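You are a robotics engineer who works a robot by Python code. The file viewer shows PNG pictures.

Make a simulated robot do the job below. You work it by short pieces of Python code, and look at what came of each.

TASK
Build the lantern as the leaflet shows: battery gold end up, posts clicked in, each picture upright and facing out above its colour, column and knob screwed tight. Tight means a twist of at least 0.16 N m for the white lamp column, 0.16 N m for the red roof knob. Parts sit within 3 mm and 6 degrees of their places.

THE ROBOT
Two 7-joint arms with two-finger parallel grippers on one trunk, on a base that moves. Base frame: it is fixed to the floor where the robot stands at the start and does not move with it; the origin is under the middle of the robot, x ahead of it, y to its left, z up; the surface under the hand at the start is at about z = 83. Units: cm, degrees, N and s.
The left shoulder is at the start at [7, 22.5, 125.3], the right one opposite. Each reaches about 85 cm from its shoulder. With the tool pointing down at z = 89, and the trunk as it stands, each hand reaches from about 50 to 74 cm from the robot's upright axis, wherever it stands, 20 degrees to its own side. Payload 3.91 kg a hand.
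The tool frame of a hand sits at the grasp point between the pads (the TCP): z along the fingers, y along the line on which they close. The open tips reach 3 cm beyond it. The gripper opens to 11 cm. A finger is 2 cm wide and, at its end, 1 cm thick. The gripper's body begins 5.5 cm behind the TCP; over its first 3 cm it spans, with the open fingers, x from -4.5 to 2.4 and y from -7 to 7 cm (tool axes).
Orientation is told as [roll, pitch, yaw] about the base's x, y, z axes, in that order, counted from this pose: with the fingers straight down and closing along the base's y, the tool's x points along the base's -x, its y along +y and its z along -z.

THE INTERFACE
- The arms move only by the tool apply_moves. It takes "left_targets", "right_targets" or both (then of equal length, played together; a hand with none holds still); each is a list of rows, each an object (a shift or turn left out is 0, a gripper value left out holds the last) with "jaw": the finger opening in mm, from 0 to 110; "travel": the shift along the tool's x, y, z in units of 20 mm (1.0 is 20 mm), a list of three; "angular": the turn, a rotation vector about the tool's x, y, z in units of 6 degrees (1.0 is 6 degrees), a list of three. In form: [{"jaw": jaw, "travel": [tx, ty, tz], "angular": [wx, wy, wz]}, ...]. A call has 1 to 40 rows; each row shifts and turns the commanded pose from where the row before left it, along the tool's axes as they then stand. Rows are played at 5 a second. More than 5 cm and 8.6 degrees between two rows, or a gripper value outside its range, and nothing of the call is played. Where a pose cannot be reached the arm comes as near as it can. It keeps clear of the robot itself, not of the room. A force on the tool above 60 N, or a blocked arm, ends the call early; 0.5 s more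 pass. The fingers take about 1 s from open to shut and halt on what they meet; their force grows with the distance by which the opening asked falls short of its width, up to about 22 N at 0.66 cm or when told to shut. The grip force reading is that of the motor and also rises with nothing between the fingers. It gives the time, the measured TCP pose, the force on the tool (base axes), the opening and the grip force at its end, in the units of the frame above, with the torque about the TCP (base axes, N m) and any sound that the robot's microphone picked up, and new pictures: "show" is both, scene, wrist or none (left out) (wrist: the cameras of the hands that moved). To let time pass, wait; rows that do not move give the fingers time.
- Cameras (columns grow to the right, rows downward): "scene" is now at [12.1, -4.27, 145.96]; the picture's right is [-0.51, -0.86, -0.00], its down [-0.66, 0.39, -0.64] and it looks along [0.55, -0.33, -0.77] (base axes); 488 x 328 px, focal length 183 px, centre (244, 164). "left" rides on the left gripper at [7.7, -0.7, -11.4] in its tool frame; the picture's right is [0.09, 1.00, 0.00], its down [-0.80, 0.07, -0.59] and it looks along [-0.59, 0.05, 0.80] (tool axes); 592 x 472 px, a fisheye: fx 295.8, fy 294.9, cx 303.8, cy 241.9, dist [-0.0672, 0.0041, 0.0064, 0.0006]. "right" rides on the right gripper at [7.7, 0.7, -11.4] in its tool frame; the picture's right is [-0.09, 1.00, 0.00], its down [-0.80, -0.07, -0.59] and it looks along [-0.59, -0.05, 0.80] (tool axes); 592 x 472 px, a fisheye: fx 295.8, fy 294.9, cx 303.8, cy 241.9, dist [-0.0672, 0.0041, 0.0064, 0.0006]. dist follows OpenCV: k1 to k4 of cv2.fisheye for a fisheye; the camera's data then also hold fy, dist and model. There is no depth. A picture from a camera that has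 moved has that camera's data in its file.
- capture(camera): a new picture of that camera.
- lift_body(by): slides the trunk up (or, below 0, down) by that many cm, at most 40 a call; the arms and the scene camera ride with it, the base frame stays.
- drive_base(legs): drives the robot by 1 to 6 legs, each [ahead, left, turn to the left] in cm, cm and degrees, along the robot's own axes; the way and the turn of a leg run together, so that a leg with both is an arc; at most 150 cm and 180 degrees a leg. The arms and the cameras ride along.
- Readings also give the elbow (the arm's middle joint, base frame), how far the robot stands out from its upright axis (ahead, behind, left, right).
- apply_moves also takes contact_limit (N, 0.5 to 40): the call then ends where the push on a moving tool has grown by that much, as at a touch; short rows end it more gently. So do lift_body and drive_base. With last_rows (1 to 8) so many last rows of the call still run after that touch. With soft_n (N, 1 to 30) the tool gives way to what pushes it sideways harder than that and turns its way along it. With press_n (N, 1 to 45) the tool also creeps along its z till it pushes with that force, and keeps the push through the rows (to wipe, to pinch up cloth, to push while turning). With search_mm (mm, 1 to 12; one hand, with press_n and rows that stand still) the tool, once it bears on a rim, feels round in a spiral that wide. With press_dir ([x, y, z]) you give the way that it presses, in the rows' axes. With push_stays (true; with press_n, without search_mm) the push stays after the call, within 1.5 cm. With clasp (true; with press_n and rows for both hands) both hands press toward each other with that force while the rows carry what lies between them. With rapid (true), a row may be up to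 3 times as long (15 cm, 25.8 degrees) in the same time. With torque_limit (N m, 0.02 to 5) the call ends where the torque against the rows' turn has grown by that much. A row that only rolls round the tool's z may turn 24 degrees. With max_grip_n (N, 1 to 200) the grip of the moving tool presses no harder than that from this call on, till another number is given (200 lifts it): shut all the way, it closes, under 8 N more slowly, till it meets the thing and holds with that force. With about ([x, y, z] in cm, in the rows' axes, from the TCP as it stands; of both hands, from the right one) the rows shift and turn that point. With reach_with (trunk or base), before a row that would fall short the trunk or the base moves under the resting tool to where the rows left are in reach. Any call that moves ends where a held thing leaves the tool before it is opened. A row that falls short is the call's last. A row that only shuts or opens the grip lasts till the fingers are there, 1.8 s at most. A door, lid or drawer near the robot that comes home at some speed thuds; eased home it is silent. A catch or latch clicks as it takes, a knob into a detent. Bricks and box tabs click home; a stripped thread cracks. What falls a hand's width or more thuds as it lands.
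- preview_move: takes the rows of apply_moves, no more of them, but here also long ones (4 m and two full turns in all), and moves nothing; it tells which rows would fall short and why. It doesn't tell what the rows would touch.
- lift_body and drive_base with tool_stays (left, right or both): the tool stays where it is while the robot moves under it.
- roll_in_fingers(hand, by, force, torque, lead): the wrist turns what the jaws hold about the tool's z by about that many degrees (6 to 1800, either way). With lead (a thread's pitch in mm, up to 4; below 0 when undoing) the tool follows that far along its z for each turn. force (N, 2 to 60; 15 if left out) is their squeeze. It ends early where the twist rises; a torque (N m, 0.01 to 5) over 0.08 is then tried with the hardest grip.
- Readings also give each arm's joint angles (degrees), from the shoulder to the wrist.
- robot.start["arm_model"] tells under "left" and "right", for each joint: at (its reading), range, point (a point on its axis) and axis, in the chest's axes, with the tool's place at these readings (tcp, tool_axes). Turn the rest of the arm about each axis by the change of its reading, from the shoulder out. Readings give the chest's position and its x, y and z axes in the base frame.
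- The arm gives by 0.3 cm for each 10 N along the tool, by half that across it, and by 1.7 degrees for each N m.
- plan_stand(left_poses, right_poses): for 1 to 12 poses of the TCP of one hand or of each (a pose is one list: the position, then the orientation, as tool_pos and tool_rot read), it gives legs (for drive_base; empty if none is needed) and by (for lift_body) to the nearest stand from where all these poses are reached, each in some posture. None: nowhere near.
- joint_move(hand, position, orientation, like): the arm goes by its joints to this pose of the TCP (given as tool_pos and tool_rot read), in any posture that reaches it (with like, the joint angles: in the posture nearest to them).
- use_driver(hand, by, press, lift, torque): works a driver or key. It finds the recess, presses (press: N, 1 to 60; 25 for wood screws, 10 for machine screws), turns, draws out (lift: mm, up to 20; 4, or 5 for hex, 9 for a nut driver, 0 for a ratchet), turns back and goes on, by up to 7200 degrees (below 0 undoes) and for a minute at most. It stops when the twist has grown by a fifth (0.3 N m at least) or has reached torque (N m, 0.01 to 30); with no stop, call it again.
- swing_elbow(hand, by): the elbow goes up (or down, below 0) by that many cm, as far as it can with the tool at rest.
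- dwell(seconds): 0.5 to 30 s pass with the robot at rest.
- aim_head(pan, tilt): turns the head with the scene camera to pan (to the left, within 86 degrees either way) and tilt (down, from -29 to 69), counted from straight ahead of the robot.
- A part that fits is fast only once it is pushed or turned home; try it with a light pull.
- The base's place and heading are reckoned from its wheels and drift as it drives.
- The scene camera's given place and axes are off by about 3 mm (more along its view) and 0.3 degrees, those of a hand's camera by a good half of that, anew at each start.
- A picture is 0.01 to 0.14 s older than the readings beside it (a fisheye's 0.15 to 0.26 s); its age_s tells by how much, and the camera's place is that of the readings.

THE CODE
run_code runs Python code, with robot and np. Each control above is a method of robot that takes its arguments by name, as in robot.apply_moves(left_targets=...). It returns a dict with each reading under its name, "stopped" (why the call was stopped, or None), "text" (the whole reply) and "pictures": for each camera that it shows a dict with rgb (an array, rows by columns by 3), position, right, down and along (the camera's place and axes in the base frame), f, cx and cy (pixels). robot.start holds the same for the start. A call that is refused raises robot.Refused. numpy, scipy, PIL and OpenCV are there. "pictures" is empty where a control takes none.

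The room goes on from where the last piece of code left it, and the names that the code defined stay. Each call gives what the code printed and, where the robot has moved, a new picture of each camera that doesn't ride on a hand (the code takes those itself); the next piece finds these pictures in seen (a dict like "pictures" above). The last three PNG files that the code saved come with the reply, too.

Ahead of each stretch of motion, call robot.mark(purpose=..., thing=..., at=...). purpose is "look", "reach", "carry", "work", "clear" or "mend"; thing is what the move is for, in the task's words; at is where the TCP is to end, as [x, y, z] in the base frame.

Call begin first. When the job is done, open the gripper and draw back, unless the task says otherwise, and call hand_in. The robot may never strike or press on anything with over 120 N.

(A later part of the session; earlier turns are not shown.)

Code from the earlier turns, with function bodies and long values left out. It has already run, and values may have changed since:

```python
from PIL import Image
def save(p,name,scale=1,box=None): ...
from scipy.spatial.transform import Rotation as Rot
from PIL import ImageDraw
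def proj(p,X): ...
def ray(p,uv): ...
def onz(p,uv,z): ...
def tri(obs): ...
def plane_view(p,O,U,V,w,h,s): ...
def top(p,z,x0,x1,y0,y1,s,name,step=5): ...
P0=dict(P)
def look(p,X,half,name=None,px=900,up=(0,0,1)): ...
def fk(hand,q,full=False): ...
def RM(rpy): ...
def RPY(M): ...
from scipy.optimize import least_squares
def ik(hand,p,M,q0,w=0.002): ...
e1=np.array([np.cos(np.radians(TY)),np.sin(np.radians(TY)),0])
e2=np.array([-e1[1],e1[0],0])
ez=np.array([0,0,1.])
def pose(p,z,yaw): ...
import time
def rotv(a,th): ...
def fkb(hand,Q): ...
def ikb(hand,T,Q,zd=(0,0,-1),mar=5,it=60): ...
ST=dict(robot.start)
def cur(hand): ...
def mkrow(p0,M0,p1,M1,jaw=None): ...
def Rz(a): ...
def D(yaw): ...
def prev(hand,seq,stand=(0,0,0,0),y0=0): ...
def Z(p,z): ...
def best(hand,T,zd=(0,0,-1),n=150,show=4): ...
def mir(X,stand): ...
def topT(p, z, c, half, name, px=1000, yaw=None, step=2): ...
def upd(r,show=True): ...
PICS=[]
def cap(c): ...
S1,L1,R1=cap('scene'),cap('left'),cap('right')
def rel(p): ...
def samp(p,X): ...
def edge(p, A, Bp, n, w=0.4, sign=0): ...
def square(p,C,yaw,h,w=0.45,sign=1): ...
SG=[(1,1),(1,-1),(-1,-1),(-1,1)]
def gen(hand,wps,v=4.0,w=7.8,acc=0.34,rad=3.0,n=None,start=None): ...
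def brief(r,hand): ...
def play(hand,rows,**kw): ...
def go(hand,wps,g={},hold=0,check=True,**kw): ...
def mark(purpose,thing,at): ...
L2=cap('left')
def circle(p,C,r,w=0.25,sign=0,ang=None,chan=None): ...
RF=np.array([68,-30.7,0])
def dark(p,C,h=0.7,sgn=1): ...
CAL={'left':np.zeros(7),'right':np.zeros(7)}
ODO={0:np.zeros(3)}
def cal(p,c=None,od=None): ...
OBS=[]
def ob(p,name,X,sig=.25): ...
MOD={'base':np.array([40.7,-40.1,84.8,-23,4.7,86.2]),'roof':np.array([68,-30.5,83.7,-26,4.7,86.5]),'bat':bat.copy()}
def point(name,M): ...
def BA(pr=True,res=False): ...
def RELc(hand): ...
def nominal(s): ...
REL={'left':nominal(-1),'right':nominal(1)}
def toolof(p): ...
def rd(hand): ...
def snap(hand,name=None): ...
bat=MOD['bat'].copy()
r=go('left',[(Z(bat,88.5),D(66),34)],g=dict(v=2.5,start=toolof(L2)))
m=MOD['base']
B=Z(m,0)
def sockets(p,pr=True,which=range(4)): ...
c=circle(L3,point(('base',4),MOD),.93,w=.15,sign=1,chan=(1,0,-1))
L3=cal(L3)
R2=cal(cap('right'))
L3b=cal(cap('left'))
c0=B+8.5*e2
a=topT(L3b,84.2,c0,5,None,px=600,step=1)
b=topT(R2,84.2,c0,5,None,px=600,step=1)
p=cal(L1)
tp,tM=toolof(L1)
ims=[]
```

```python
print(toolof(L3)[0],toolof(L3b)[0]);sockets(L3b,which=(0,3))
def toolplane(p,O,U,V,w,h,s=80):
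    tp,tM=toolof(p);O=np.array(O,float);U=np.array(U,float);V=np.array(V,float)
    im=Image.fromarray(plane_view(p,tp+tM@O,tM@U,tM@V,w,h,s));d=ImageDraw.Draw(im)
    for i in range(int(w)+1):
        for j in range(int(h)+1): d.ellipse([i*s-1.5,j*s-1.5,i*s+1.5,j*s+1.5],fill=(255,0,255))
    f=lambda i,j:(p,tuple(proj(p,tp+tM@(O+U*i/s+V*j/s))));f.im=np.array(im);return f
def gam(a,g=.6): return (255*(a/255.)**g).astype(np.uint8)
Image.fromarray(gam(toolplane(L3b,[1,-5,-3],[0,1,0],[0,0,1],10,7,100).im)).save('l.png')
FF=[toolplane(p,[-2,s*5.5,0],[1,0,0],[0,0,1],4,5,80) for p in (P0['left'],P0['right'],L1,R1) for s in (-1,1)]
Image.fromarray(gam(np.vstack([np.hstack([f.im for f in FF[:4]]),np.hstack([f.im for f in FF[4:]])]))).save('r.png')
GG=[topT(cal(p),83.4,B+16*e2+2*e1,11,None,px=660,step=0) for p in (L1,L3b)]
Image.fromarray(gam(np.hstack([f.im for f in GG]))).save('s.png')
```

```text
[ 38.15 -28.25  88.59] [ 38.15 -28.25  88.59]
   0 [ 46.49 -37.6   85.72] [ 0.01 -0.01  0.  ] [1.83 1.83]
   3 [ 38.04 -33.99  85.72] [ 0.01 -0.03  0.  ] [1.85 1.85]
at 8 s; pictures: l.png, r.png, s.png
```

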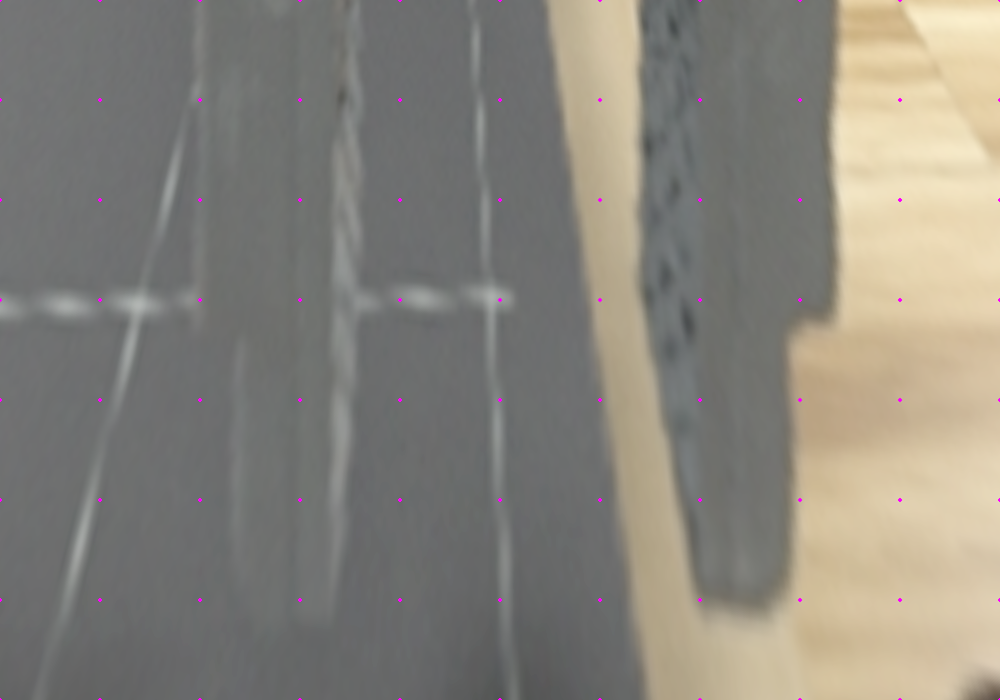

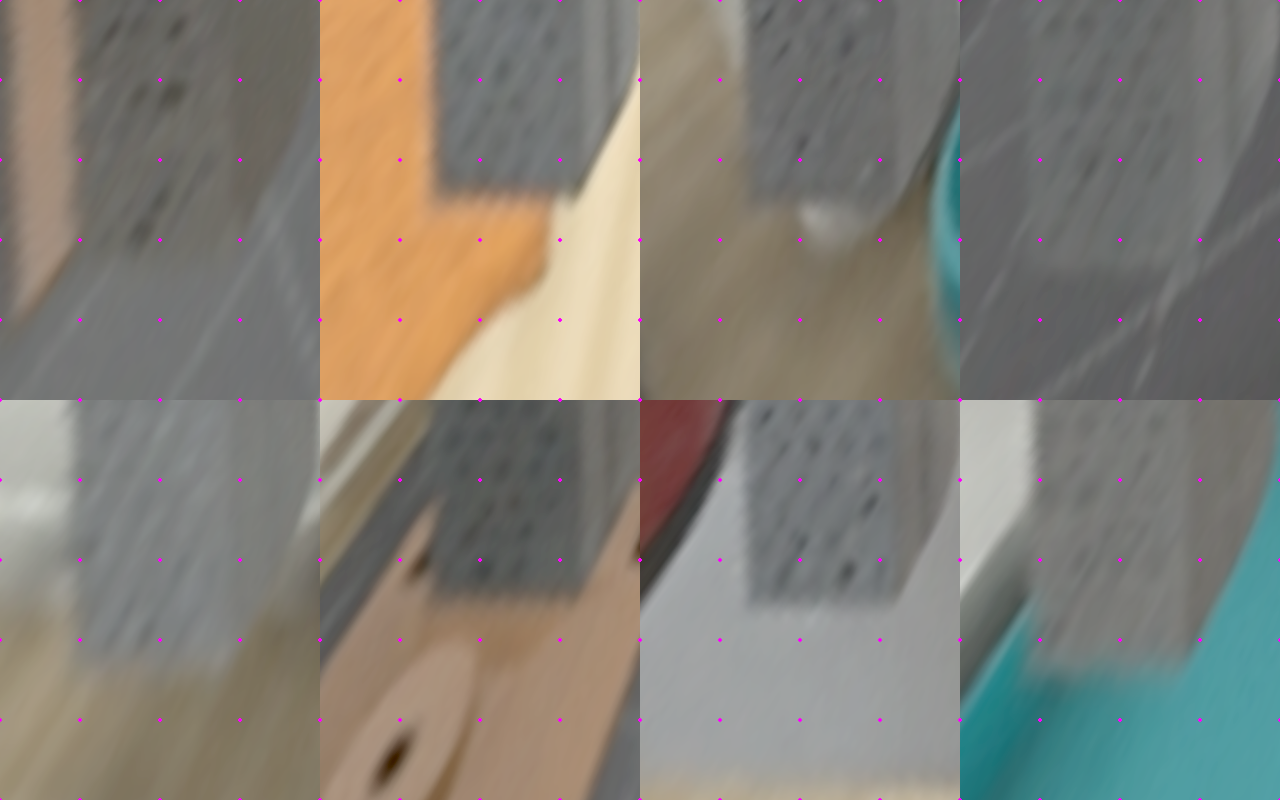

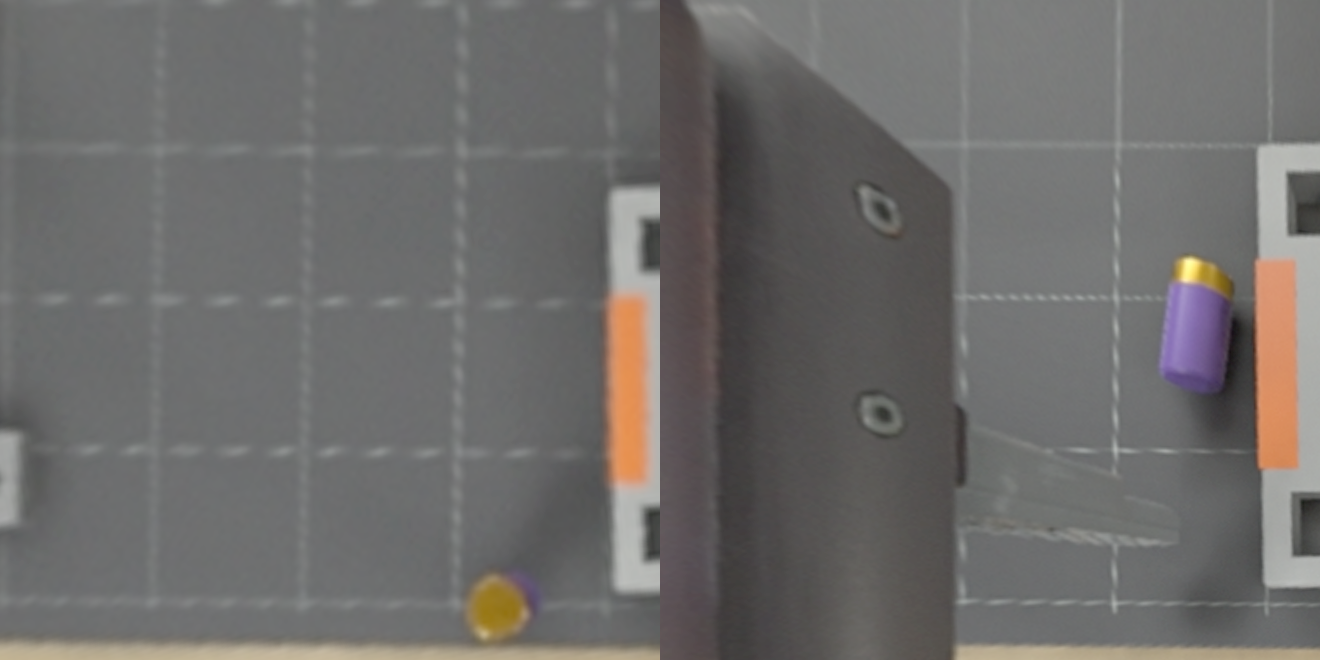

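```python
ZM=83.65
bb=onz(*a(272,298),84.52) if False else None
fa=topT(L3b,84.2,c0,5,None,px=600,step=1)
bb=onz(*fa(272,298),84.52);bg=onz(*fa(296,95),84.52)
B=Z(MOD['base'],0);by=MOD['base'][3];b1,b2=Rz(by)[:,0],Rz(by)[:,1]
loc=lambda X:Rz(-MOD['base'][3])@(np.array(X)-Z(MOD['base'],0))
print(loc(bb),loc(bg),np.linalg.norm(bb-bg),'strip edge',loc(onz(*fa(396,120),85.75)))
def AA(ax,deg): return Rot.from_rotvec(np.array(ax)*np.radians(deg)).as_matrix()
Mg=AA(b2,35)@D(by+180);print(Mg[:,2]@b1,Mg[:,0]@b1)
GY={'left':.16,'right':-.16}
def tcp_for(X,M,off): return np.array(X)-M@np.array(off,float)
tipc=B+b1*(loc(bg)[0]-1.05)+b2*8.8+ez*84.35
pre=tcp_for(tipc+3*ez,Mg,[0,.16,2.95])
mark('mend','battery',tcp_for(tipc,Mg,[0,.16,2.95]))
p,M=toolof(L3b)
Mm=M@Rot.from_rotvec(.25*Rot.from_matrix(M.T@Mg).as_rotvec()).as_matrix()
r=go('left',[(p+3*ez+1*e1,Mm,24),(pre,Mg,24)],g=dict(v=2.5,start=(p,M)),hold=2)
L4=snap('left','l.png')
```

```text
[ 0.1   8.83 84.52] [ 3.41  8.39 84.52] 3.3376739051259086 strip edge [ 2.25  6.4  85.75]
-0.573576436351046 0.8191520442889918
t 12.0 left pos [47.76, -33.43, 89.56] rot [0.5, -35.0, 156.2] F [0.2, -0.4, 0.1] [-0.03, -0.26, -0.08] M [0.02, 0.0, 0.0] gap 2.53 0.2 q [93.7, -10.6, -132.3, 55.2, -72.0, 58.7, -29.3]
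   >> left joints allow a turn about the tool's z of: [170.0, -210.0]
 cam-tool left [ 47.9  -33.45  89.56] [  0.49 -35.02 156.1 ] reading [ 47.76 -33.43  89.56] [  0.5 -35.  156.2]
at 12 s; pictures: scene, l.png
```

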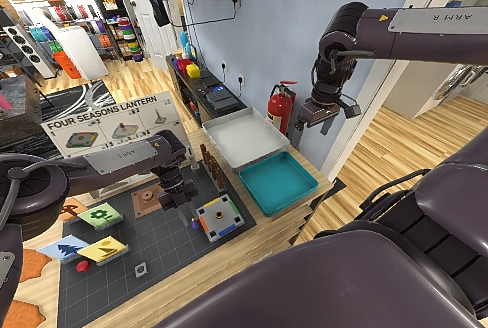

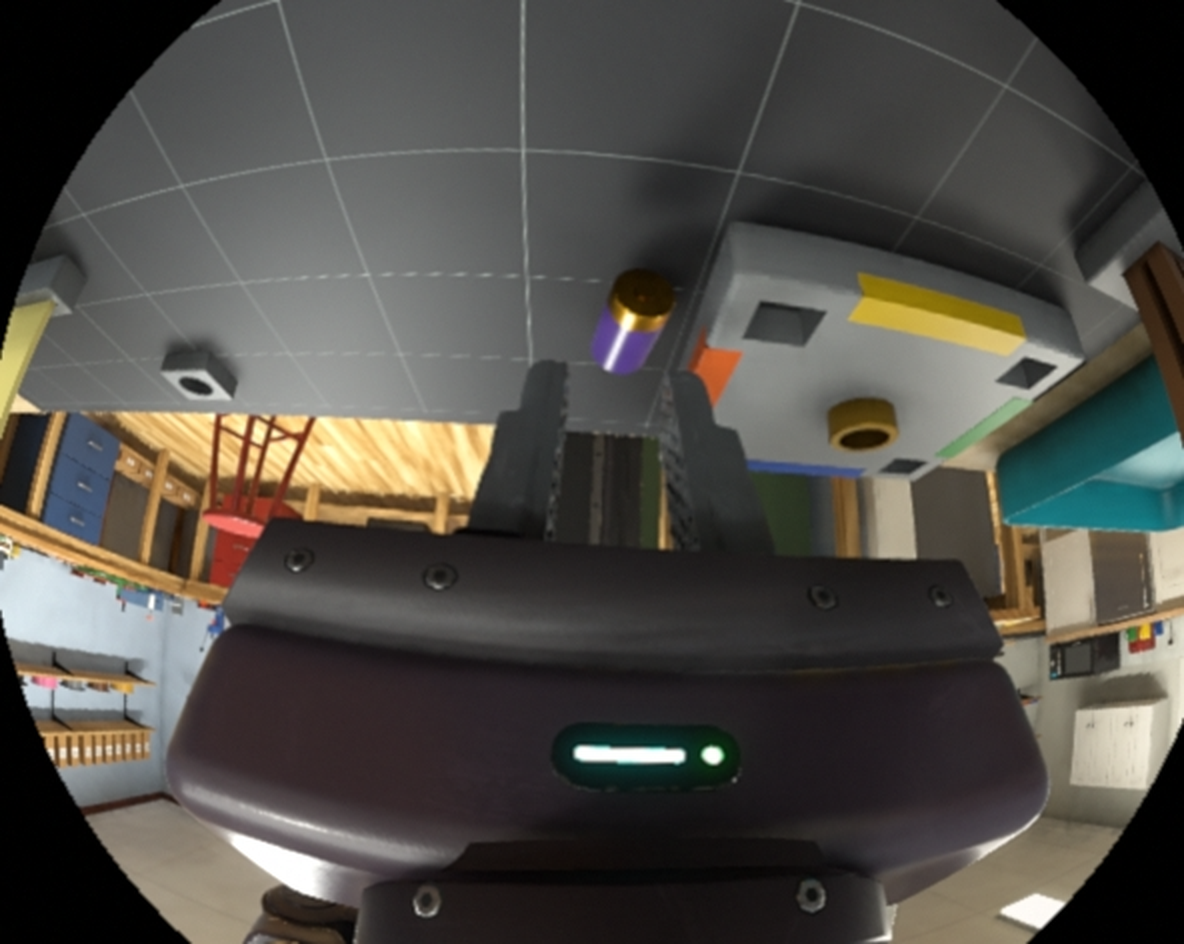

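```python
VP={}
def cal(p,c=None,od=None,vp=None):
    p=p.get('raw',p)
    if p['cam']=='scene': return p
    c=(c or CAL)[p['cam']];q=dict(p);q['raw']=p
    A=np.c_[p['right'],p['down'],p['along']]
    pos=p['position']+A@c[:3];A=A@Rot.from_rotvec(np.radians(c[3:6])).as_matrix()
    if 'epoch' in p:
        o=(od or ODO)[p['epoch']];pos=Rz(o[2])@(pos-[40.5,-40,0])+[40.5+o[0],-40+o[1],0];A=Rz(o[2])@A
    if vp is not None and p['id'] in vp:
        v=vp[p['id']];pos=pos+v[:3];A=Rot.from_rotvec(np.radians(v[3:])).as_matrix()@A
    q.update(position=pos,right=A[:,0],down=A[:,1],along=A[:,2],f=p['f']*(1+c[6]/100),fy=p['fy']*(1+c[6]/100));return q
def point(name,M):
    if isinstance(name,tuple):
        m=M[name[0]];i=name[1];c,s=np.cos(np.radians(m[3])),np.sin(np.radians(m[3]))
        if name[0]=='grid': a,b=m[4]*name[1],m[5]*name[2]
        elif i==4: return np.array([m[0],m[1],m[5]])
        else: a,b=m[4]*SG[i][0],m[4]*SG[i][1]
        return m[:3]+[c*a-s*b,s*a+c*b,0]
    return M[name]
def BA(pr=True,res=False,show=None):
    keys=list(MOD);ek=list(ODO);vk=list(dict.fromkeys(o[0]['id'] for o in OBS))
    grp={k:[o for o in OBS if o[0]['id']==k] for k in vk};names=list(dict.fromkeys(o[1] for o in OBS))
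    UV={k:np.array([o[2] for o in g]) for k,g in grp.items()};SGM={k:np.array([o[3] for o in g])[:,None] for k,g in grp.items()}
    def un(x):
        c={'left':x[:7],'right':x[7:14]};k=14;od={};M={};vp={}
        for e in ek: od[e]=x[k:k+3];k+=3
        for n in keys: M[n]=x[k:k+len(MOD[n])];k+=len(MOD[n])
        for v in vk: vp[v]=x[k:k+6];k+=6
        return c,od,M,vp
    x0=np.concatenate([CAL['left'],CAL['right']]+[ODO[e] for e in ek]+[MOD[n] for n in keys]+[VP.get(v,np.zeros(6)) for v in vk])
    sg=np.array([.15,.15,.2,.2,.2,.2,.3]);sv=np.array([.04]*3+[.08]*3)
    def f(x):
        c,od,M,vp=un(x);PT={n:point(n,M) for n in names}
        out=[((proj(cal(g[0][0],c,od,vp),np.array([PT[o[1]] for o in g]))-UV[k])/SGM[k]).ravel() for k,g in grp.items()]
        return np.concatenate(out+[c['left']/sg,c['right']/sg]+[od[e]/.5 for e in ek]+[vp[v]/sv for v in vk]+[(x-x0)[14:]/20])
    s=least_squares(f,x0,loss='soft_l1',f_scale=2,max_nfev=15);c,od,M,vp=un(s.x);CAL.update(c);ODO.update(od);MOD.update(M);VP.update(vp)
    sd=un(np.sqrt(np.diag(np.linalg.inv(s.jac.T@s.jac))))
    if pr:
        print('rms',np.sqrt(np.mean(s.fun[:2*len(OBS)]**2)),len(OBS))
        for k in c: print(k,c[k],sd[0][k])
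        for k in (show or M): print(k,M[k],sd[2][k])
        for k in vk[-5:]: print('view',k,vp[k])
    if res:
        for (p,n,uv,sg_),r_ in zip([o for g in grp.values() for o in g],s.fun[:2*len(OBS)].reshape(-1,2)):
            if np.abs(r_).max()>res: print(p['cam'],p['id'],n,r_*sg_)
def gridobs(p,tol=.35):
    m=MOD['grid'];a1,a2=Rz(m[3])[:,0],Rz(m[3])[:,1];n_=0
    s=np.linspace(-.7,.7,57);t=np.r_[np.linspace(-1.6,-.3,27),np.linspace(.3,1.6,27)]
    for i in range(0,7):
        for j in range(-3,8):
            C=point(('grid',i,j),MOD);uv=proj(p,C);d=C-p['position']
            if not(15<uv[0]<577 and 15<uv[1]<262) or np.hypot(uv[0]-303,uv[1]-242)>285 or np.linalg.norm(d)>55 or -d[2]/np.linalg.norm(d)<.35: continue
            o=[]
            for n,tt in((a1,a2),(a2,a1)):
                im=samp(p,C+t[:,None,None]*tt+s[None,:,None]*n);g=im.mean(-1)
                if np.abs(im[...,0]-im[...,2]).max()>22 or np.ptp(g[:,np.abs(s)>.55])>28: break
                pr=g.mean(0);k=np.abs(s)>.45;pr=pr-np.polyval(np.polyfit(s[k],pr[k],1),s)
                if pr.max()<4 or pr[k].std()>.15*pr.max(): break
                w=np.maximum(0,pr-.4*pr.max());o.append(w@s/w.sum())
            if len(o)==2 and max(np.abs(o))<tol: ob(p,('grid',i,j),C+o[0]*a1+o[1]*a2,.3);n_+=1
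    return n_
g0=GG[1].X(455,602);MOD['grid']=np.array([g0[0],g0[1],83.6,-24.3,5,5.])
for p in (L1,L2,L3,L4,P0['right'],P0['left'],R1): print(gridobs(cal(p)),end=' ')
for i,C in sockets(L4,which=(0,1)).items(): ob(L4,('base',i),C)
c=circle(L4,point(('base',4),MOD),.93,w=.2,sign=1,chan=(1,0,-1));print(c);ob(L4,('base',4),c[0])
BA(res=2.5)
L4=cal(L4)
def overlay(f,pts=(),lines=(),col=(255,0,255)):
    im=Image.fromarray(f.im);d=ImageDraw.Draw(im)
    for X in pts:
        u,v=f.to(X)[0];d.ellipse([u-2,v-2,u+2,v+2],fill=col)
    for Ls in lines: d.line([tuple(x) for x in f.to(Ls)],fill=col)
    return im
def section(p,O,U,V,w,h,s=80):
    im=Image.fromarray(gam(plane_view(p,O,U,V,w,h,s),.75));d=ImageDraw.Draw(im)
    for i in range(int(w)+1):
        for j in range(int(h)+1): d.ellipse([i*s-1.5,j*s-1.5,i*s+1.5,j*s+1.5],fill=(255,0,255))
    f=lambda i,j:(p,tuple(proj(p,O+U*i/s+V*j/s)));f.im=np.array(im);f.X=lambda i,j:O+U*i/s+V*j/s;return f
B=Z(MOD['base'],0);by=MOD['base'][3];b1,b2=Rz(by)[:,0],Rz(by)[:,1]
Image.fromarray(section(L4,B+3.3*b1+13*b2+91*ez,-b2,-ez,9,9,100).im).save('l.png')
p,M=toolof(L4);print(loc(p+M@[0,.16,2.95]))
```

```text
19 14 6 1 13 18 0    0 [ 46.91 -37.76  85.72] [ 0.43 -0.17  0.  ] [1.79 1.83]
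   1 [ 43.3  -46.08  85.72] [ 0.45 -0.05  0.  ] [1.77 1.78]
(array([ 40.67, -40.04,  86.75]), np.float64(1.0827516818319924), np.float64(0.019296527372796274))
rms 0.5874955914977305 119
left [-0.15 -0.15  0.16 -0.16  0.11  0.07 -0.28] [0.04 0.09 0.09 0.08 0.1  0.1  0.14]
right [ 0.06 -0.07 -0.03  0.08  0.23  0.   -0.1 ] [0.1  0.11 0.13 0.12 0.13 0.11 0.21]
base [ 40.58 -40.04  85.46 -23.26   4.62  86.57] [0.04 0.04 0.11 0.14 0.01 0.11]
roof [ 67.28 -30.31  84.09 -26.2    4.6   86.7 ] [0.09 0.07 0.12 0.19 0.02 0.12]
bat [ 38.23 -28.2   86.68] [0.06 0.11 0.32]
grid [ 38.93 -26.39  83.47 -24.51   5.02   5.03] [0.05 0.04 0.11 0.13 0.01 0.01]
view 4 [ 0.01  0.01  0.02 -0.03 -0.06 -0.02]
view 5 [ 0.    0.01  0.01  0.06 -0.03  0.02]
view 6 [ 0.04 -0.05 -0.   -0.04 -0.01  0.04]
view 7 [-0.01  0.02  0.01  0.02  0.04 -0.06]
view 10 [-0.04  0.   -0.04  0.03 -0.04  0.04]
left 10 ('base', 4) [ 1.06 -0.62]
[ 2.42  8.78 87.14]
at 12 s; pictures: l.png
```

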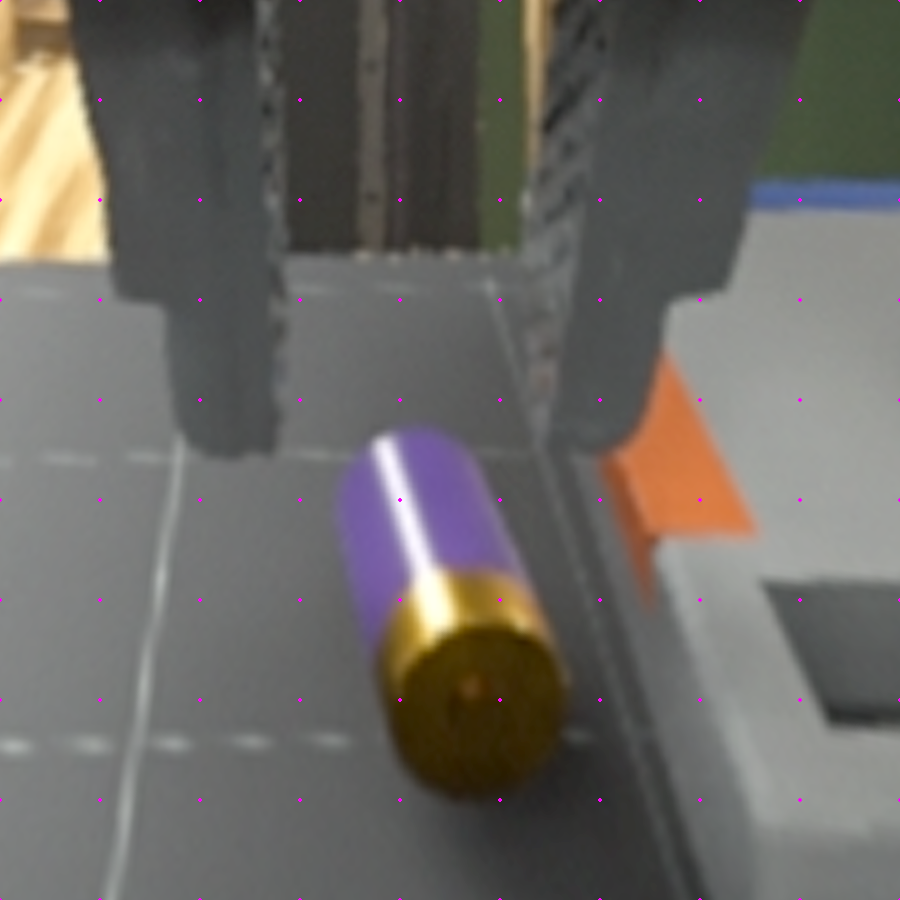

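```python
fs_=section(L4,B+3.3*b1+13*b2+91*ez,-b2,-ez,9,9,100)
X,e=tri([fs_(475,712),(cal(L3b),fa(296,95)[1])]);print(loc(X),e)
OBS[:]=[o for o in OBS if not(o[0]['id']==L4['id'] and o[1]==('base',4))]
p,M=toolof(L4)
r=go('left',[(p+.1*b2-1.6*ez,Mg),(p+.45*b2-2.0*ez,Mg,None,.25),(p+.47*b2-3.0*ez,Mg,None,.3)],g=dict(v=.5,start=(p,M),rad=.2,acc=.5),contact_limit=4)
L5=snap('left','l.png')
p,M=toolof(L5);print(loc(p+M@[0,.16,2.95]))
Image.fromarray(section(L5,B+3.3*b1+13*b2+91*ez,-b2,-ez,9,9,100).im).save('r.png')
```

```text
[ 3.54  8.39 84.12] [array([-2.1,  0.5]), array([-0.5, -1.7])]
t 14.7 left pos [47.99, -32.99, 86.78] rot [-0.1, -35.0, 156.9] F [0.2, -0.3, 0.6]  M [-0.01, -0.03, -0.04] gap 2.53 0.0 q [90.2, -11.9, -134.8, 51.7, -70.1, 58.3, -29.2]
   >> left joints allow a turn about the tool's z of: [160.0, -210.0]
   >> stopped in row 10 (left hand): the force on the tool changed by as much as was asked; the commanded pose now lies on the row's line, as far along as the tool got
 cam-tool left [ 48.07 -33.07  86.88] [ -0.17 -34.93 156.85] reading [ 47.99 -32.99  86.78] [ -0.1 -35.  156.9]
[ 2.44  9.22 84.46]
at 15 s; pictures: scene, l.png, r.png
```

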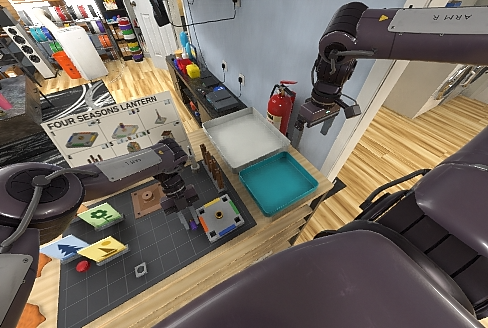

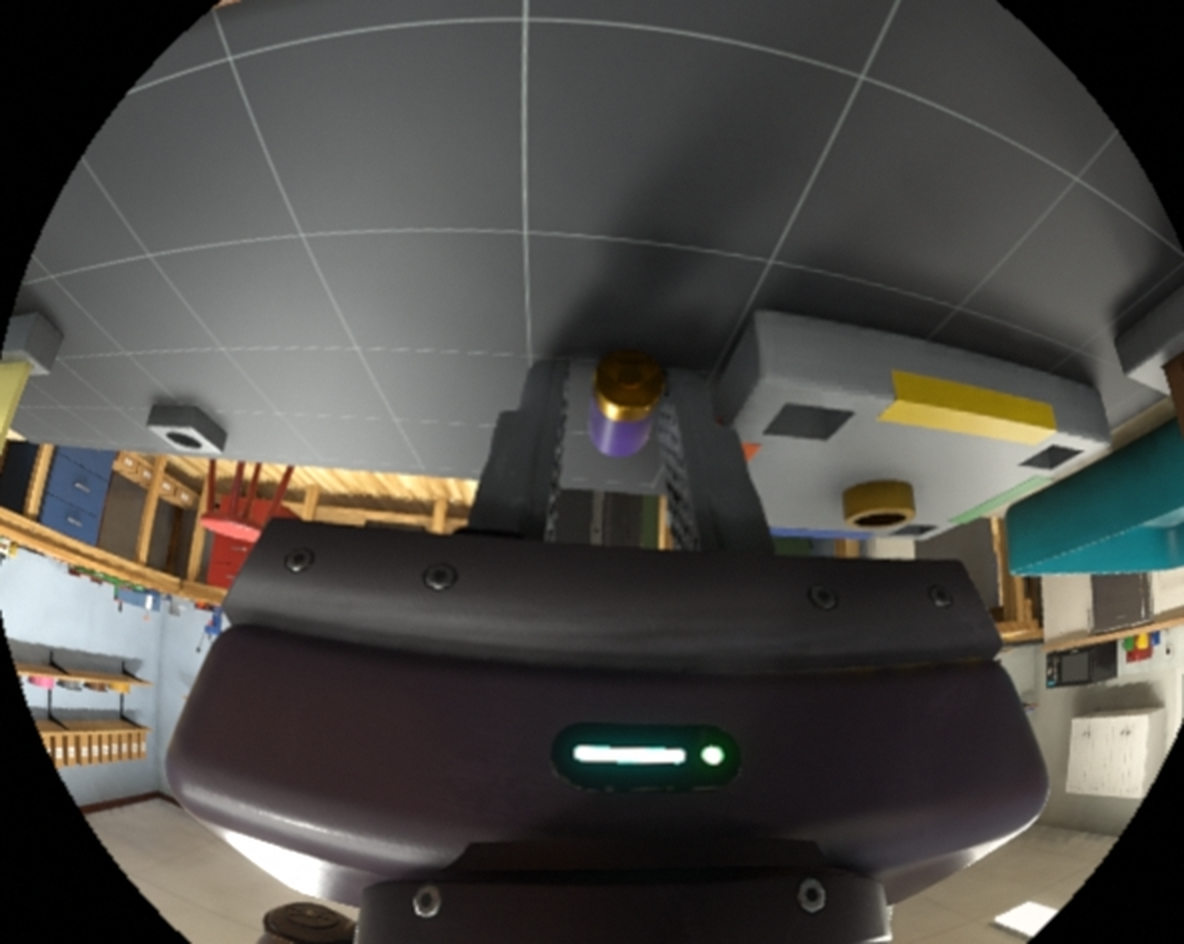

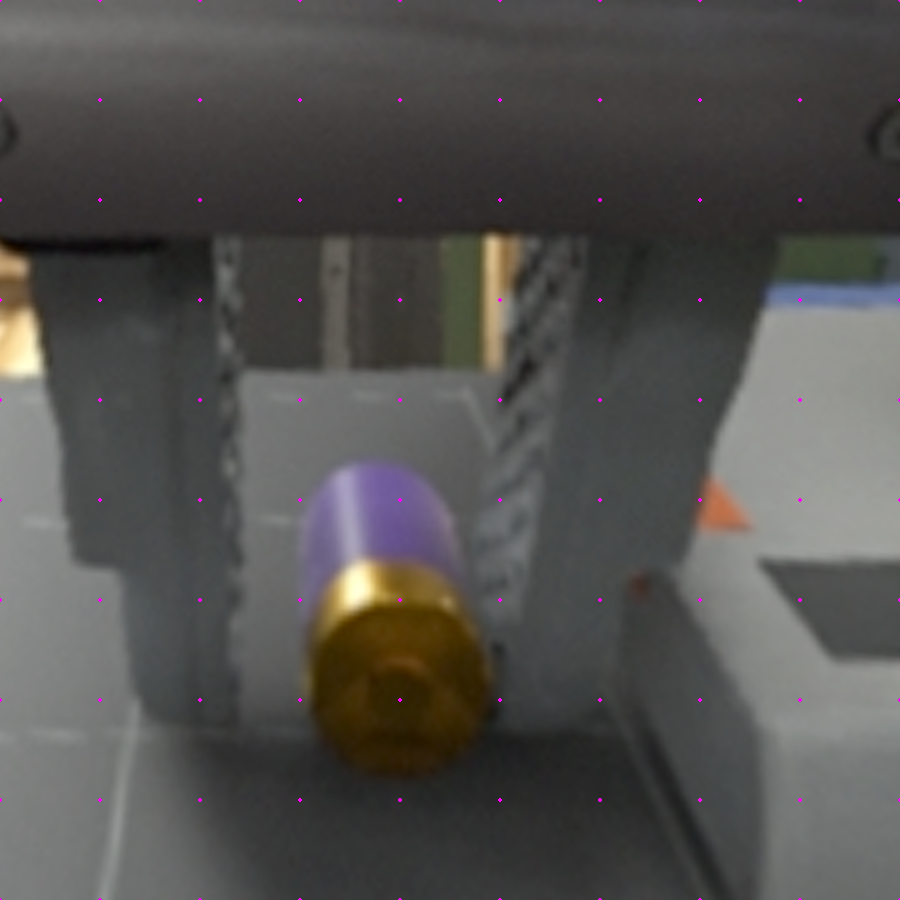

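```python
r=go('left',[(p+.08*b2-.27*ez,Mg)],g=dict(v=.2,start=(p,M),acc=.5),contact_limit=4)
r=play('left',[{'jaw':0},{}],max_grip_n=12)
L6=snap('left')
p,M=toolof(L6);print(loc(p+M@[0,.16,2.95]))
Image.fromarray(section(L6,B+3.3*b1+13*b2+91*ez,-b2,-ez,9,9,100).im).save('r.png')
R2=snap('right');look(R2,B+9*b2+2*b1+86*ez,6,'l.png',700)
sockets(R2);sockets(cal(R1));
```

```text
t 15.9 left pos [47.99, -33.01, 86.89] rot [-0.1, -35.0, 156.9] F [-0.2, -0.4, 0.4]  M [0.0, 0.02, 0.0] gap 2.53 0.0 q [90.2, -12.0, -134.9, 51.6, -70.1, 58.4, -29.3]
   >> left joints allow a turn about the tool's z of: [160.0, -210.0]
   >> stopped in row 3 (left hand): the force on the tool changed by as much as was asked; the commanded pose now lies on the row's line, as far along as the tool got
t 17.3 left pos [47.98, -33.01, 86.92] rot [-0.3, -35.0, 157.0] F [1.6, -1.0, 1.8] [0.16, -0.64, 1.07] M [-0.05, 0.01, 0.03] gap 1.69 10.0 q [90.2, -12.1, -135.2, 51.5, -70.1, 58.7, -29.4]
   >> left joints allow a turn about the tool's z of: [160.0, -210.0]
 cam-tool left [ 48.12 -33.07  86.91] [ -0.28 -35.   156.91] reading [ 47.98 -33.01  86.92] [ -0.3 -35.  157. ]
[ 2.49  9.23 84.5 ]
 cam-tool right [ 25.74 -69.74 109.54] [  0.14   0.07 -24.  ] reading [ 25.72 -69.67 109.64] [  0.1   0.1 -24. ]
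   0 [ 46.69 -37.5   85.46] [0.04 0.12 0.  ] [1.82 1.83]
   1 [ 43.05 -46.01  85.46] [0.05 0.11 0.  ] [1.81 1.81]
   2 [ 34.57 -42.35  85.46] [0.06 0.11 0.  ] [1.8 1.8]
   3 [ 38.19 -33.87  85.46] [0.03 0.1  0.  ] [1.8 1.8]
   0 [ 46.59 -37.72  85.46] [-0.07 -0.1   0.  ] [1.81 1.79]
   1 [ 42.95 -46.21  85.46] [-0.05 -0.09  0.  ] [1.81 1.8 ]
   2 [ 34.5  -42.56  85.46] [-0.01 -0.09  0.  ] [1.79 1.8 ]
   3 [ 38.13 -34.07  85.46] [-0.03 -0.1   0.  ] [1.78 1.79]
at 17 s; pictures: scene, r.png, l.png
```

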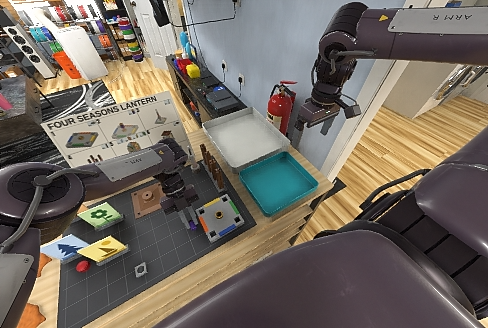

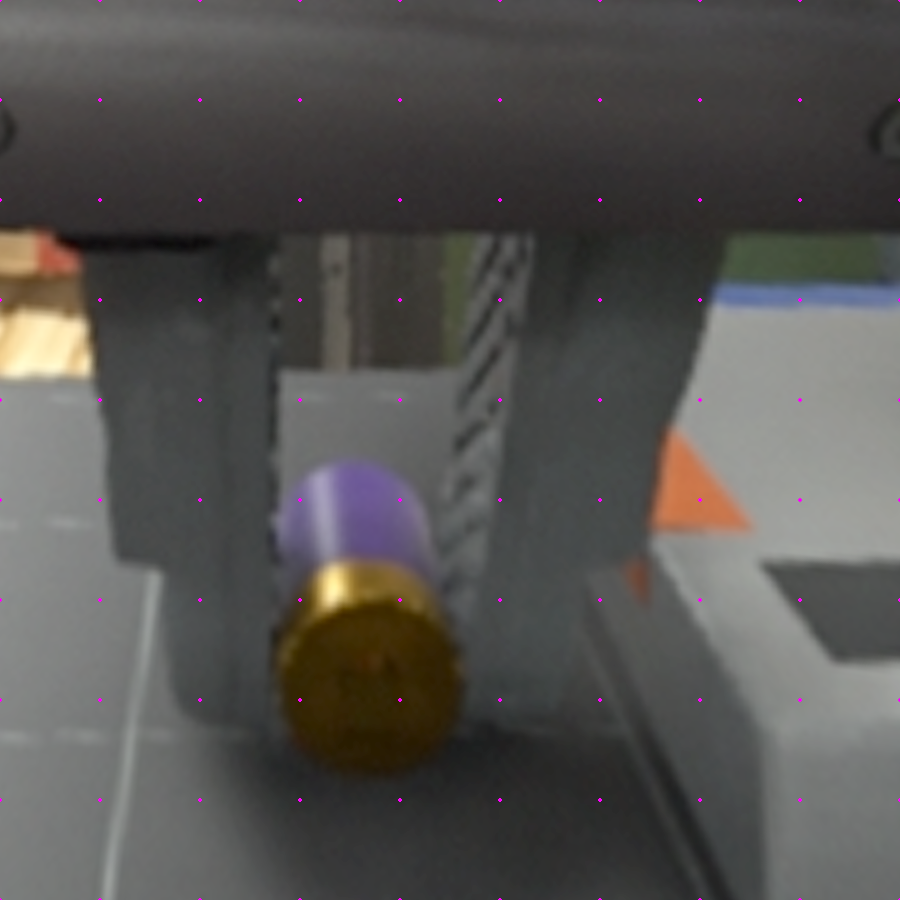

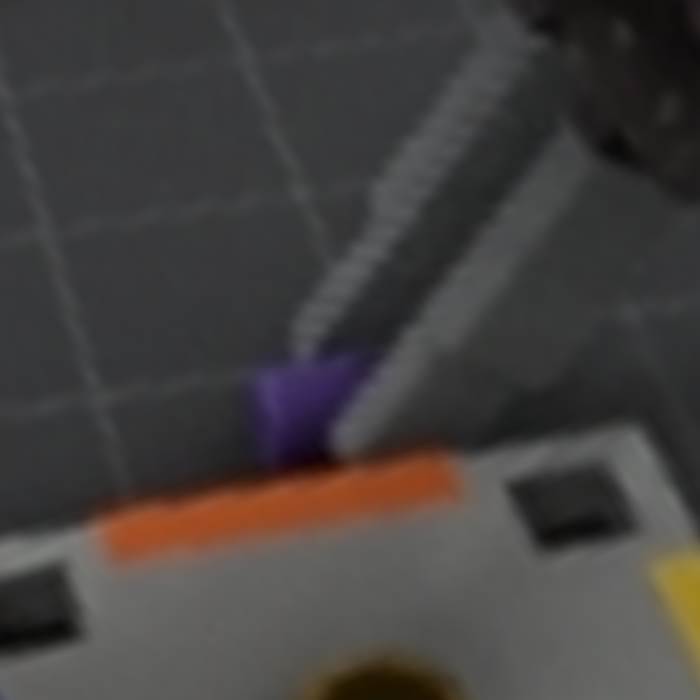

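```python
for i in range(4): print(dark(R2,point(('roof',i),MOD),.8)-dark(cal(R1),point(('roof',i),MOD),.8))
def boxpts(x,y,z,n=5): return np.array([[a,b,c] for a in np.linspace(*x,n) for b in np.linspace(*y,2*n) for c in np.linspace(*z,3)])
HP=np.vstack([boxpts((-4.5,2.4),(-7.5,7.5),(-8.5,-5.5)),boxpts((-4.5,3),(-8,8),(-12,-8.5)),boxpts((5.5,11.5),(-3,3),(-15.5,-9.5),3),boxpts((-4.5,4.5),(-4.5,4.5),(-24,-12),3)])
def TT(X): return np.stack([X@e1,X@e2,X[...,2]],-1)
OBST={'table':([43,-70,0],[110,70,83.6]),'yellow':([58.4,9.2,83],[60.6,18.2,94.4]),'blue':([64.4,18.6,83],[66.6,27.6,94.4]),'green':([70.4,9.2,83],[72.8,18.2,94.4]),'orange':([78,18.4,83],[80.5,27.4,94.4]),
 'roof':([67.5,-6.6,83],[80.2,6,87]),'posts':([63.4,-26.8,83],[79.6,-24.6,96.3]),'column':([76.3,-22.3,83],[80,-18.7,98.5]),'trays':([44,-62,83],[100,-33.5,91])}
def clear(hand,rows,start=None,skip=()):
    p,M=start or cur(hand);out={}
    for r_ in rows:
        p=p+M@np.array(r_.get('travel',[0,0,0]))*2;M=M@Rot.from_rotvec(np.radians(np.array(r_.get('angular',[0,0,0]))*6)).as_matrix()
        Q=TT(p+HP@M.T)
        for k,(lo,hi) in OBST.items():
            if k not in skip: out[k]=min(out.get(k,99),np.linalg.norm(np.maximum(0,np.maximum(np.array(lo)-Q,Q-np.array(hi))),axis=1).min())
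    return {k:round(float(v),1) for k,v in out.items() if v<8}
p,M=toolof(L6)
sec=section(L6,B+3.3*b1+13*b2+91*ez,-b2,-ez,9,9,100)
gold=onz(*sec(370,686),84.38);print(loc(gold))
g_t=M.T@b1;gold_t=M.T@(gold-p);bot_t=gold_t-3.35*g_t;print(g_t,gold_t,bot_t)
Mf=Rz(-90)@AA(b2,-90)@Mg
ring=point(('base',4),MOD)
pf=tcp_for(ring+1.0*ez,Mf,bot_t)
def sl(Ma,Mb,t): return Ma@Rot.from_rotvec(t*Rot.from_matrix(Ma.T@Mb).as_rotvec()).as_matrix()
wps=[(p+2.5*ez+.3*b2,M,None,1.5),(p+6*ez,sl(M,Mf,.25)),(pf+1.5*ez,sl(M,Mf,.9)),(pf,Mf)]
rows=gen('left',wps,start=(p,M),v=2.5);print(len(rows),clear('left',rows,(p,M)),robot.preview_move(left_targets=rows)['text'])
```

```text
[-0.57  0.35  0.  ]
[ 0.18  0.24 -0.  ]
[-1.19 -1.01 -0.  ]
[ 1.65 -0.57  0.  ]
[ 3.73  9.33 84.38]
[ 0.82 -0.   -0.57] [1.09 0.06 2.33] [-1.66  0.06  4.25]
20 {'table': 5.0, 'roof': 1.8, 'posts': 6.1, 'column': 4.7} every row is in reach
at 17 s; pictures: scene
```

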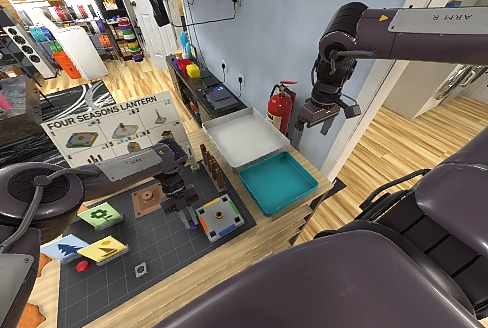

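```python
mark('carry','battery',pf-2.2*ez)
r=play('left',rows+[{},{}])
L7=snap('left');R3=snap('right')
p,M=toolof(L7)
def ringpts(C,r,ax=ez,n=37):
    u=np.cross(ax,[1,0.1,0]);u/=np.linalg.norm(u);v=np.cross(ax,u);a=np.linspace(0,2*np.pi,n)[:,None];return C+r*(np.cos(a)*u+np.sin(a)*v)
f=look(L7,ring+2*ez,4,None,900,up=-b2);f.im=gam(f.im,.75)
overlay(f,pts=np.vstack([ringpts(ring,.93),ringpts(p+M@gold_t,.87,M@g_t),ringpts(p+M@bot_t,.87,M@g_t)])).save('l.png')
f2=look(R3,ring+2*ez,4,None,700);f2.im=gam(f2.im,.75)
overlay(f2,pts=np.vstack([ringpts(ring,.93),ringpts(p+M@gold_t,.87,M@g_t),ringpts(p+M@bot_t,.87,M@g_t)])).save('r.png')
save(L7,'s.png',2)
sockets(L7);
```

```text
t 21.8 left pos [41.49, -37.63, 91.31] rot [-0.1, 55.1, 66.9] F [-0.3, 0.0, -0.3] [0.12, -0.14, -0.72] M [0.0, 0.04, 0.01] gap 1.69 10.7 q [88.2, 31.6, -126.0, 109.0, -2.4, 4.8, -109.5]
   >> left joints allow a turn about the tool's z of: [70.0, -330.0]
 cam-tool left [ 41.37 -37.63  91.39] [ 0.03 54.9  66.86] reading [ 41.49 -37.63  91.31] [-0.1 55.1 66.9]
 cam-tool right [ 25.73 -69.77 109.55] [  0.15   0.04 -24.  ] reading [ 25.72 -69.69 109.65] [  0.1   0.1 -24. ]
   0 [ 46.68 -37.49  85.46] [0.02 0.13 0.  ] [1.75 1.46]
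   1 [ 42.85 -46.45  85.46] [-0.15 -0.34  0.  ] [1.86 1.85]
   2 [ 34.27 -42.78  85.46] [-0.24 -0.32  0.  ] [1.86 1.85]
   3 [ 38.5  -33.77  85.46] [0.34 0.2  0.  ] [1.79 1.58]
at 22 s; pictures: scene, l.png, r.png, s.png
```

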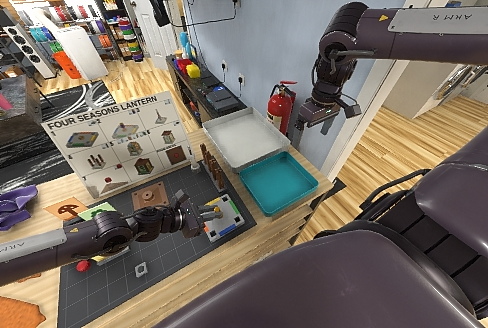

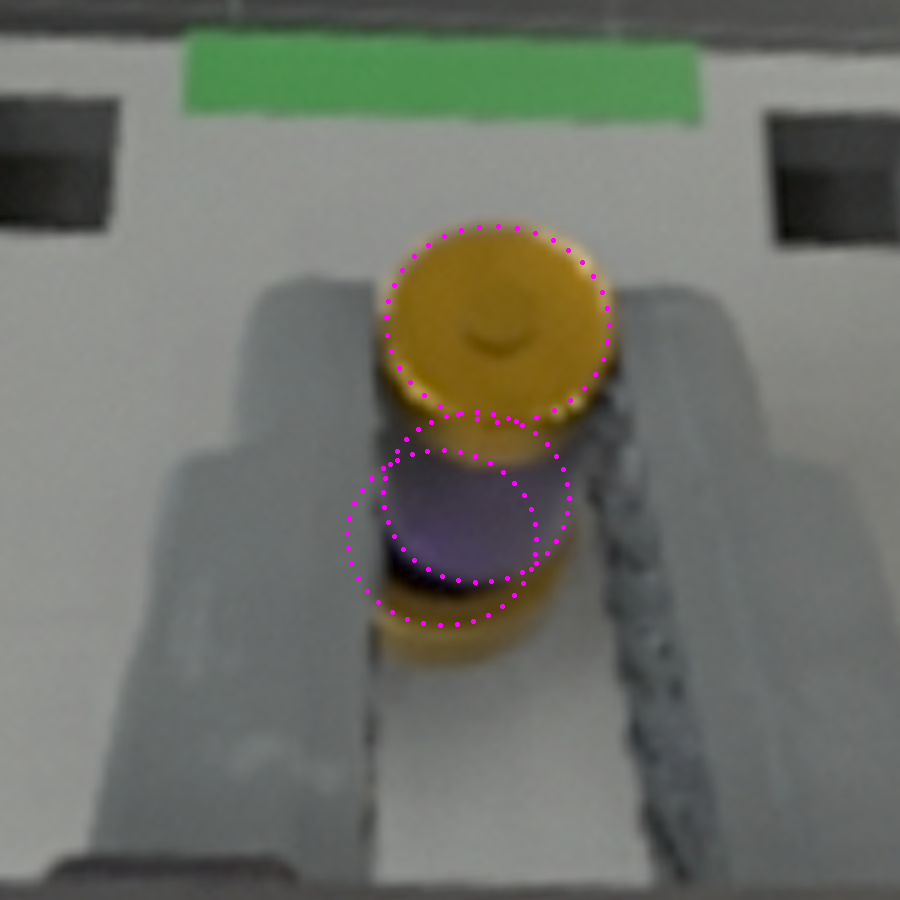

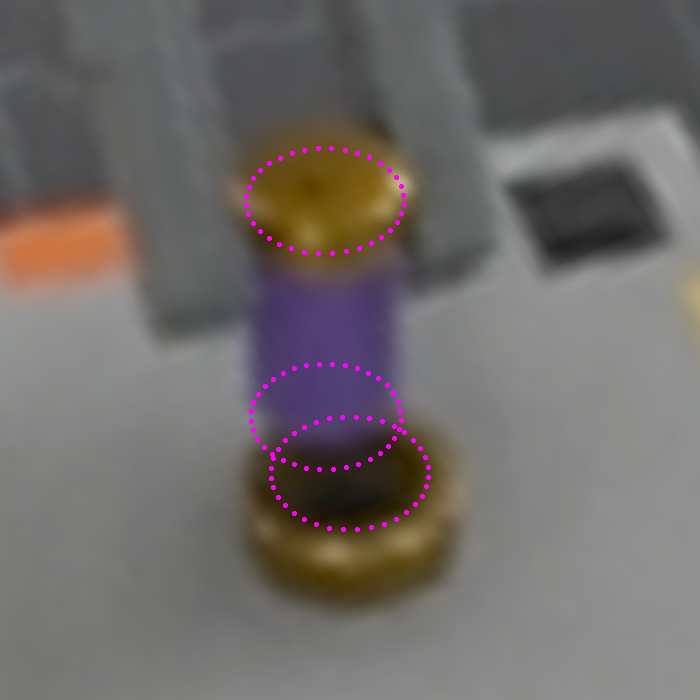

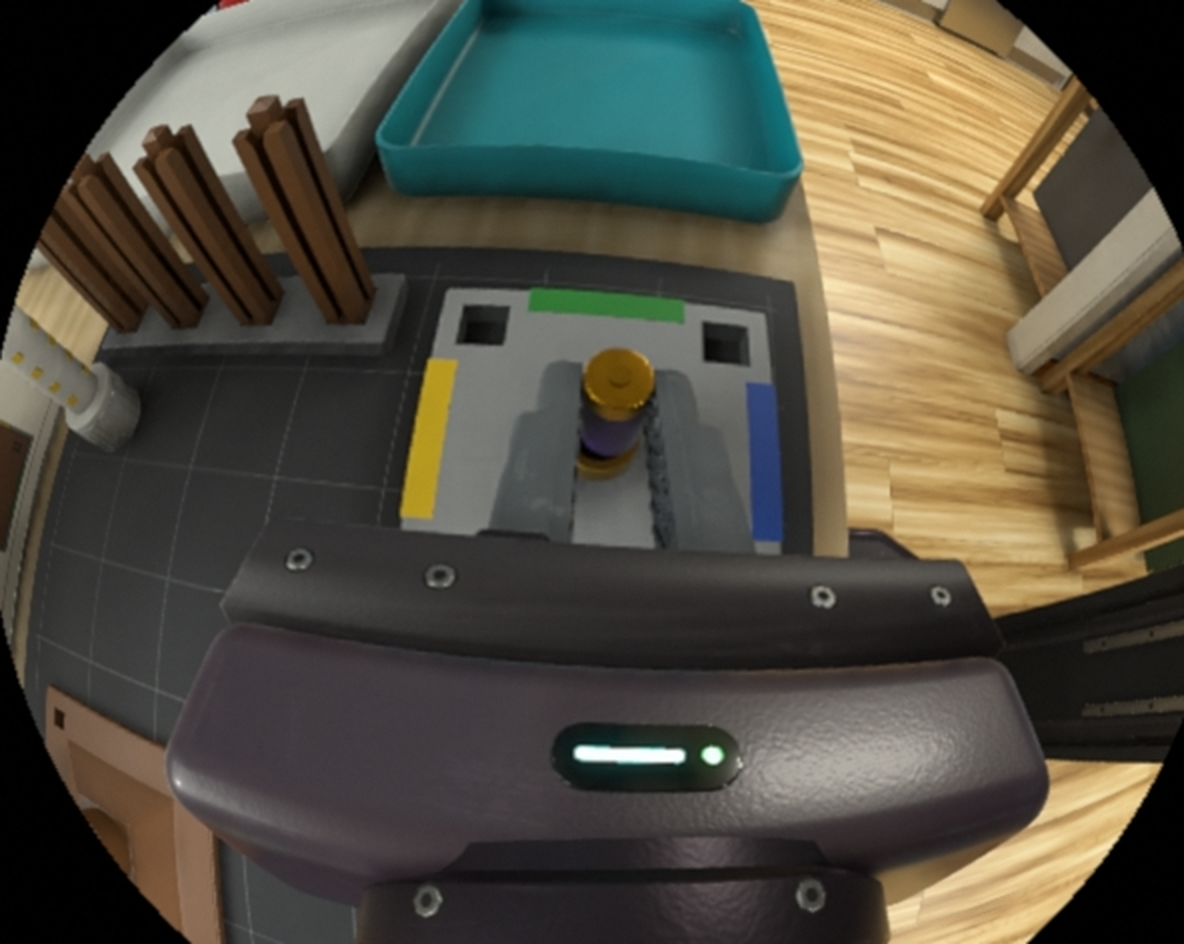

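```python
def fitbase(p,which,init=None,pr=True,w=.25):
    # pose (x,y,z,yaw) of the plate's top in the frame of this picture
    m=np.array(MOD['base'][:4] if init is None else init,float);m0=m.copy()
    for it in range(2):
        uv=[];szs=[]
        for i in which:
            C,sz=square(p,m[:3]+Rz(m[3])@[4.6*SG[i][0],4.6*SG[i][1],0],m[3],.91,w=w);uv.append(proj(p,C));szs.append(sz)
        f=lambda x:np.r_[((proj(p,np.array([x[:3]+Rz(x[3])@[4.6*SG[i][0],4.6*SG[i][1],0] for i in which]))-uv)/.12).ravel(),(x-m0)/[1,1,.25,1]]
        s=least_squares(f,m);m=s.x
    if pr: print(' base in',p['cam'],m,'res',np.round(s.fun[:-4]*.12,2),np.round(szs,2).ravel())
    return m
def reg(p,m):
    # the picture expressed in plate axes (origin: middle of the plate's top)
    q=dict(p);A=Rz(-m[3]);q['position']=A@(p['position']-m[:3])
    for k in('right','down','along'):q[k]=A@p[k]
    return q
mL=fitbase(L7,(1,2),[40.5,-40.2,85.7,-23.26]);mR=fitbase(R3,(0,1,2,3))
qL,qR=reg(L7,mL),reg(R3,mR)
top_,e=tri([(qL,f(499,324)[1]),(qR,f2(324,188)[1])]);print(top_,e)
print('model',Rz(-mL[3])@(p+M@gold_t-mL[:3]))
print(circle(qL,top_,.9,w=.15,sign=-1,chan=(1,0,-1),ang=np.arange(170,371,10)))
q2=reg(cal(L2),fitbase(cal(L2),(0,3)));q3=reg(cal(L3),fitbase(cal(L3),(0,3)));q4=reg(cal(L4),fitbase(cal(L4),(0,1)));qr=reg(cal(R2),fitbase(cal(R2),range(4)));q1=reg(cal(L1),fitbase(cal(L1),range(4)))
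for z in (1.0,1.2):
  for q in (q2,q3,qr): print(circle(q,[0,0,z],.93,w=.15,sign=1))
print('batt radius',[circle(q2,Rz(23.26)@(Z(bat,0)-B)+z*ez,.9,w=.15,sign=-1,chan=(1,0,-1),ang=np.arange(-10,191,10)) for z in (1.0,1.4)])
```

```text
base in left [ 40.45 -40.23  85.73 -23.16] res [ 0. -0. -0.  0.] [1.83 1.82 1.83 1.82]
 base in right [ 40.55 -40.08  85.59 -23.24] res [-0.02 -0.03  0.02  0.02 -0.   -0.02 -0.01  0.03] [1.79 1.81 1.8  1.81 1.79 1.82 1.8  1.81]
[-0.22  0.29  5.31] [array([-0.3, -0.1]), array([ 0. , -0.1])]
model [-0.24  0.22  5.21]
(array([-0.24,  0.3 ,  5.31]), np.float64(0.8967850973091485), np.float64(0.008292557988571455))
 base in left [ 40.5  -39.97  85.61 -23.24] res [ 0.01 -0.   -0.01 -0.  ] [1.83 1.81 1.82 1.82]
 base in left [ 40.59 -40.05  85.55 -23.07] res [ 0. -0. -0.  0.] [1.83 1.84 1.86 1.85]
 base in left [ 40.73 -40.03  85.56 -23.33] res [ 0.  0. -0. -0.] [1.81 1.85 1.8  1.81]
 base in right [ 40.55 -40.03  85.59 -23.17] res [-0.03  0.01  0.07 -0.01 -0.05 -0.02 -0.    0.03] [1.82 1.83 1.81 1.81 1.79 1.8  1.79 1.81]
 base in left [ 40.55 -40.04  85.43 -23.17] res [-0.05  0.06  0.01 -0.01  0.03  0.06  0.02 -0.1 ] [1.78 1.75 1.77 1.81 1.79 1.73 1.78 1.78]
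(array([0.02, 0.01, 1.  ]), np.float64(0.9276552454950332), np.float64(0.0031999793836001147))
(array([ 0., -0.,  1.]), np.float64(0.9380957685391547), np.float64(0.0024768422894204606))
(array([0.04, 0.  , 1.  ]), np.float64(0.946614816834102), np.float64(0.004481962363706609))
(array([-0.04,  0.03,  1.2 ]), np.float64(0.918628755120596), np.float64(0.0031298916684061985))
(array([-0.09,  0.03,  1.2 ]), np.float64(0.9239396062192449), np.float64(0.002443971318138344))
(array([-0.  , -0.11,  1.2 ]), np.float64(0.9483515307174053), np.float64(0.004013414986984074))
batt radius [(array([-6.81,  9.96,  1.  ]), np.float64(0.9560790124947127), np.float64(0.004668443237300159)), (array([-6.79,  9.81,  1.4 ]), np.float64(0.9376671464398857), np.float64(0.004970792464484069))]
at 22 s; pictures: none, as the robot has not moved
```

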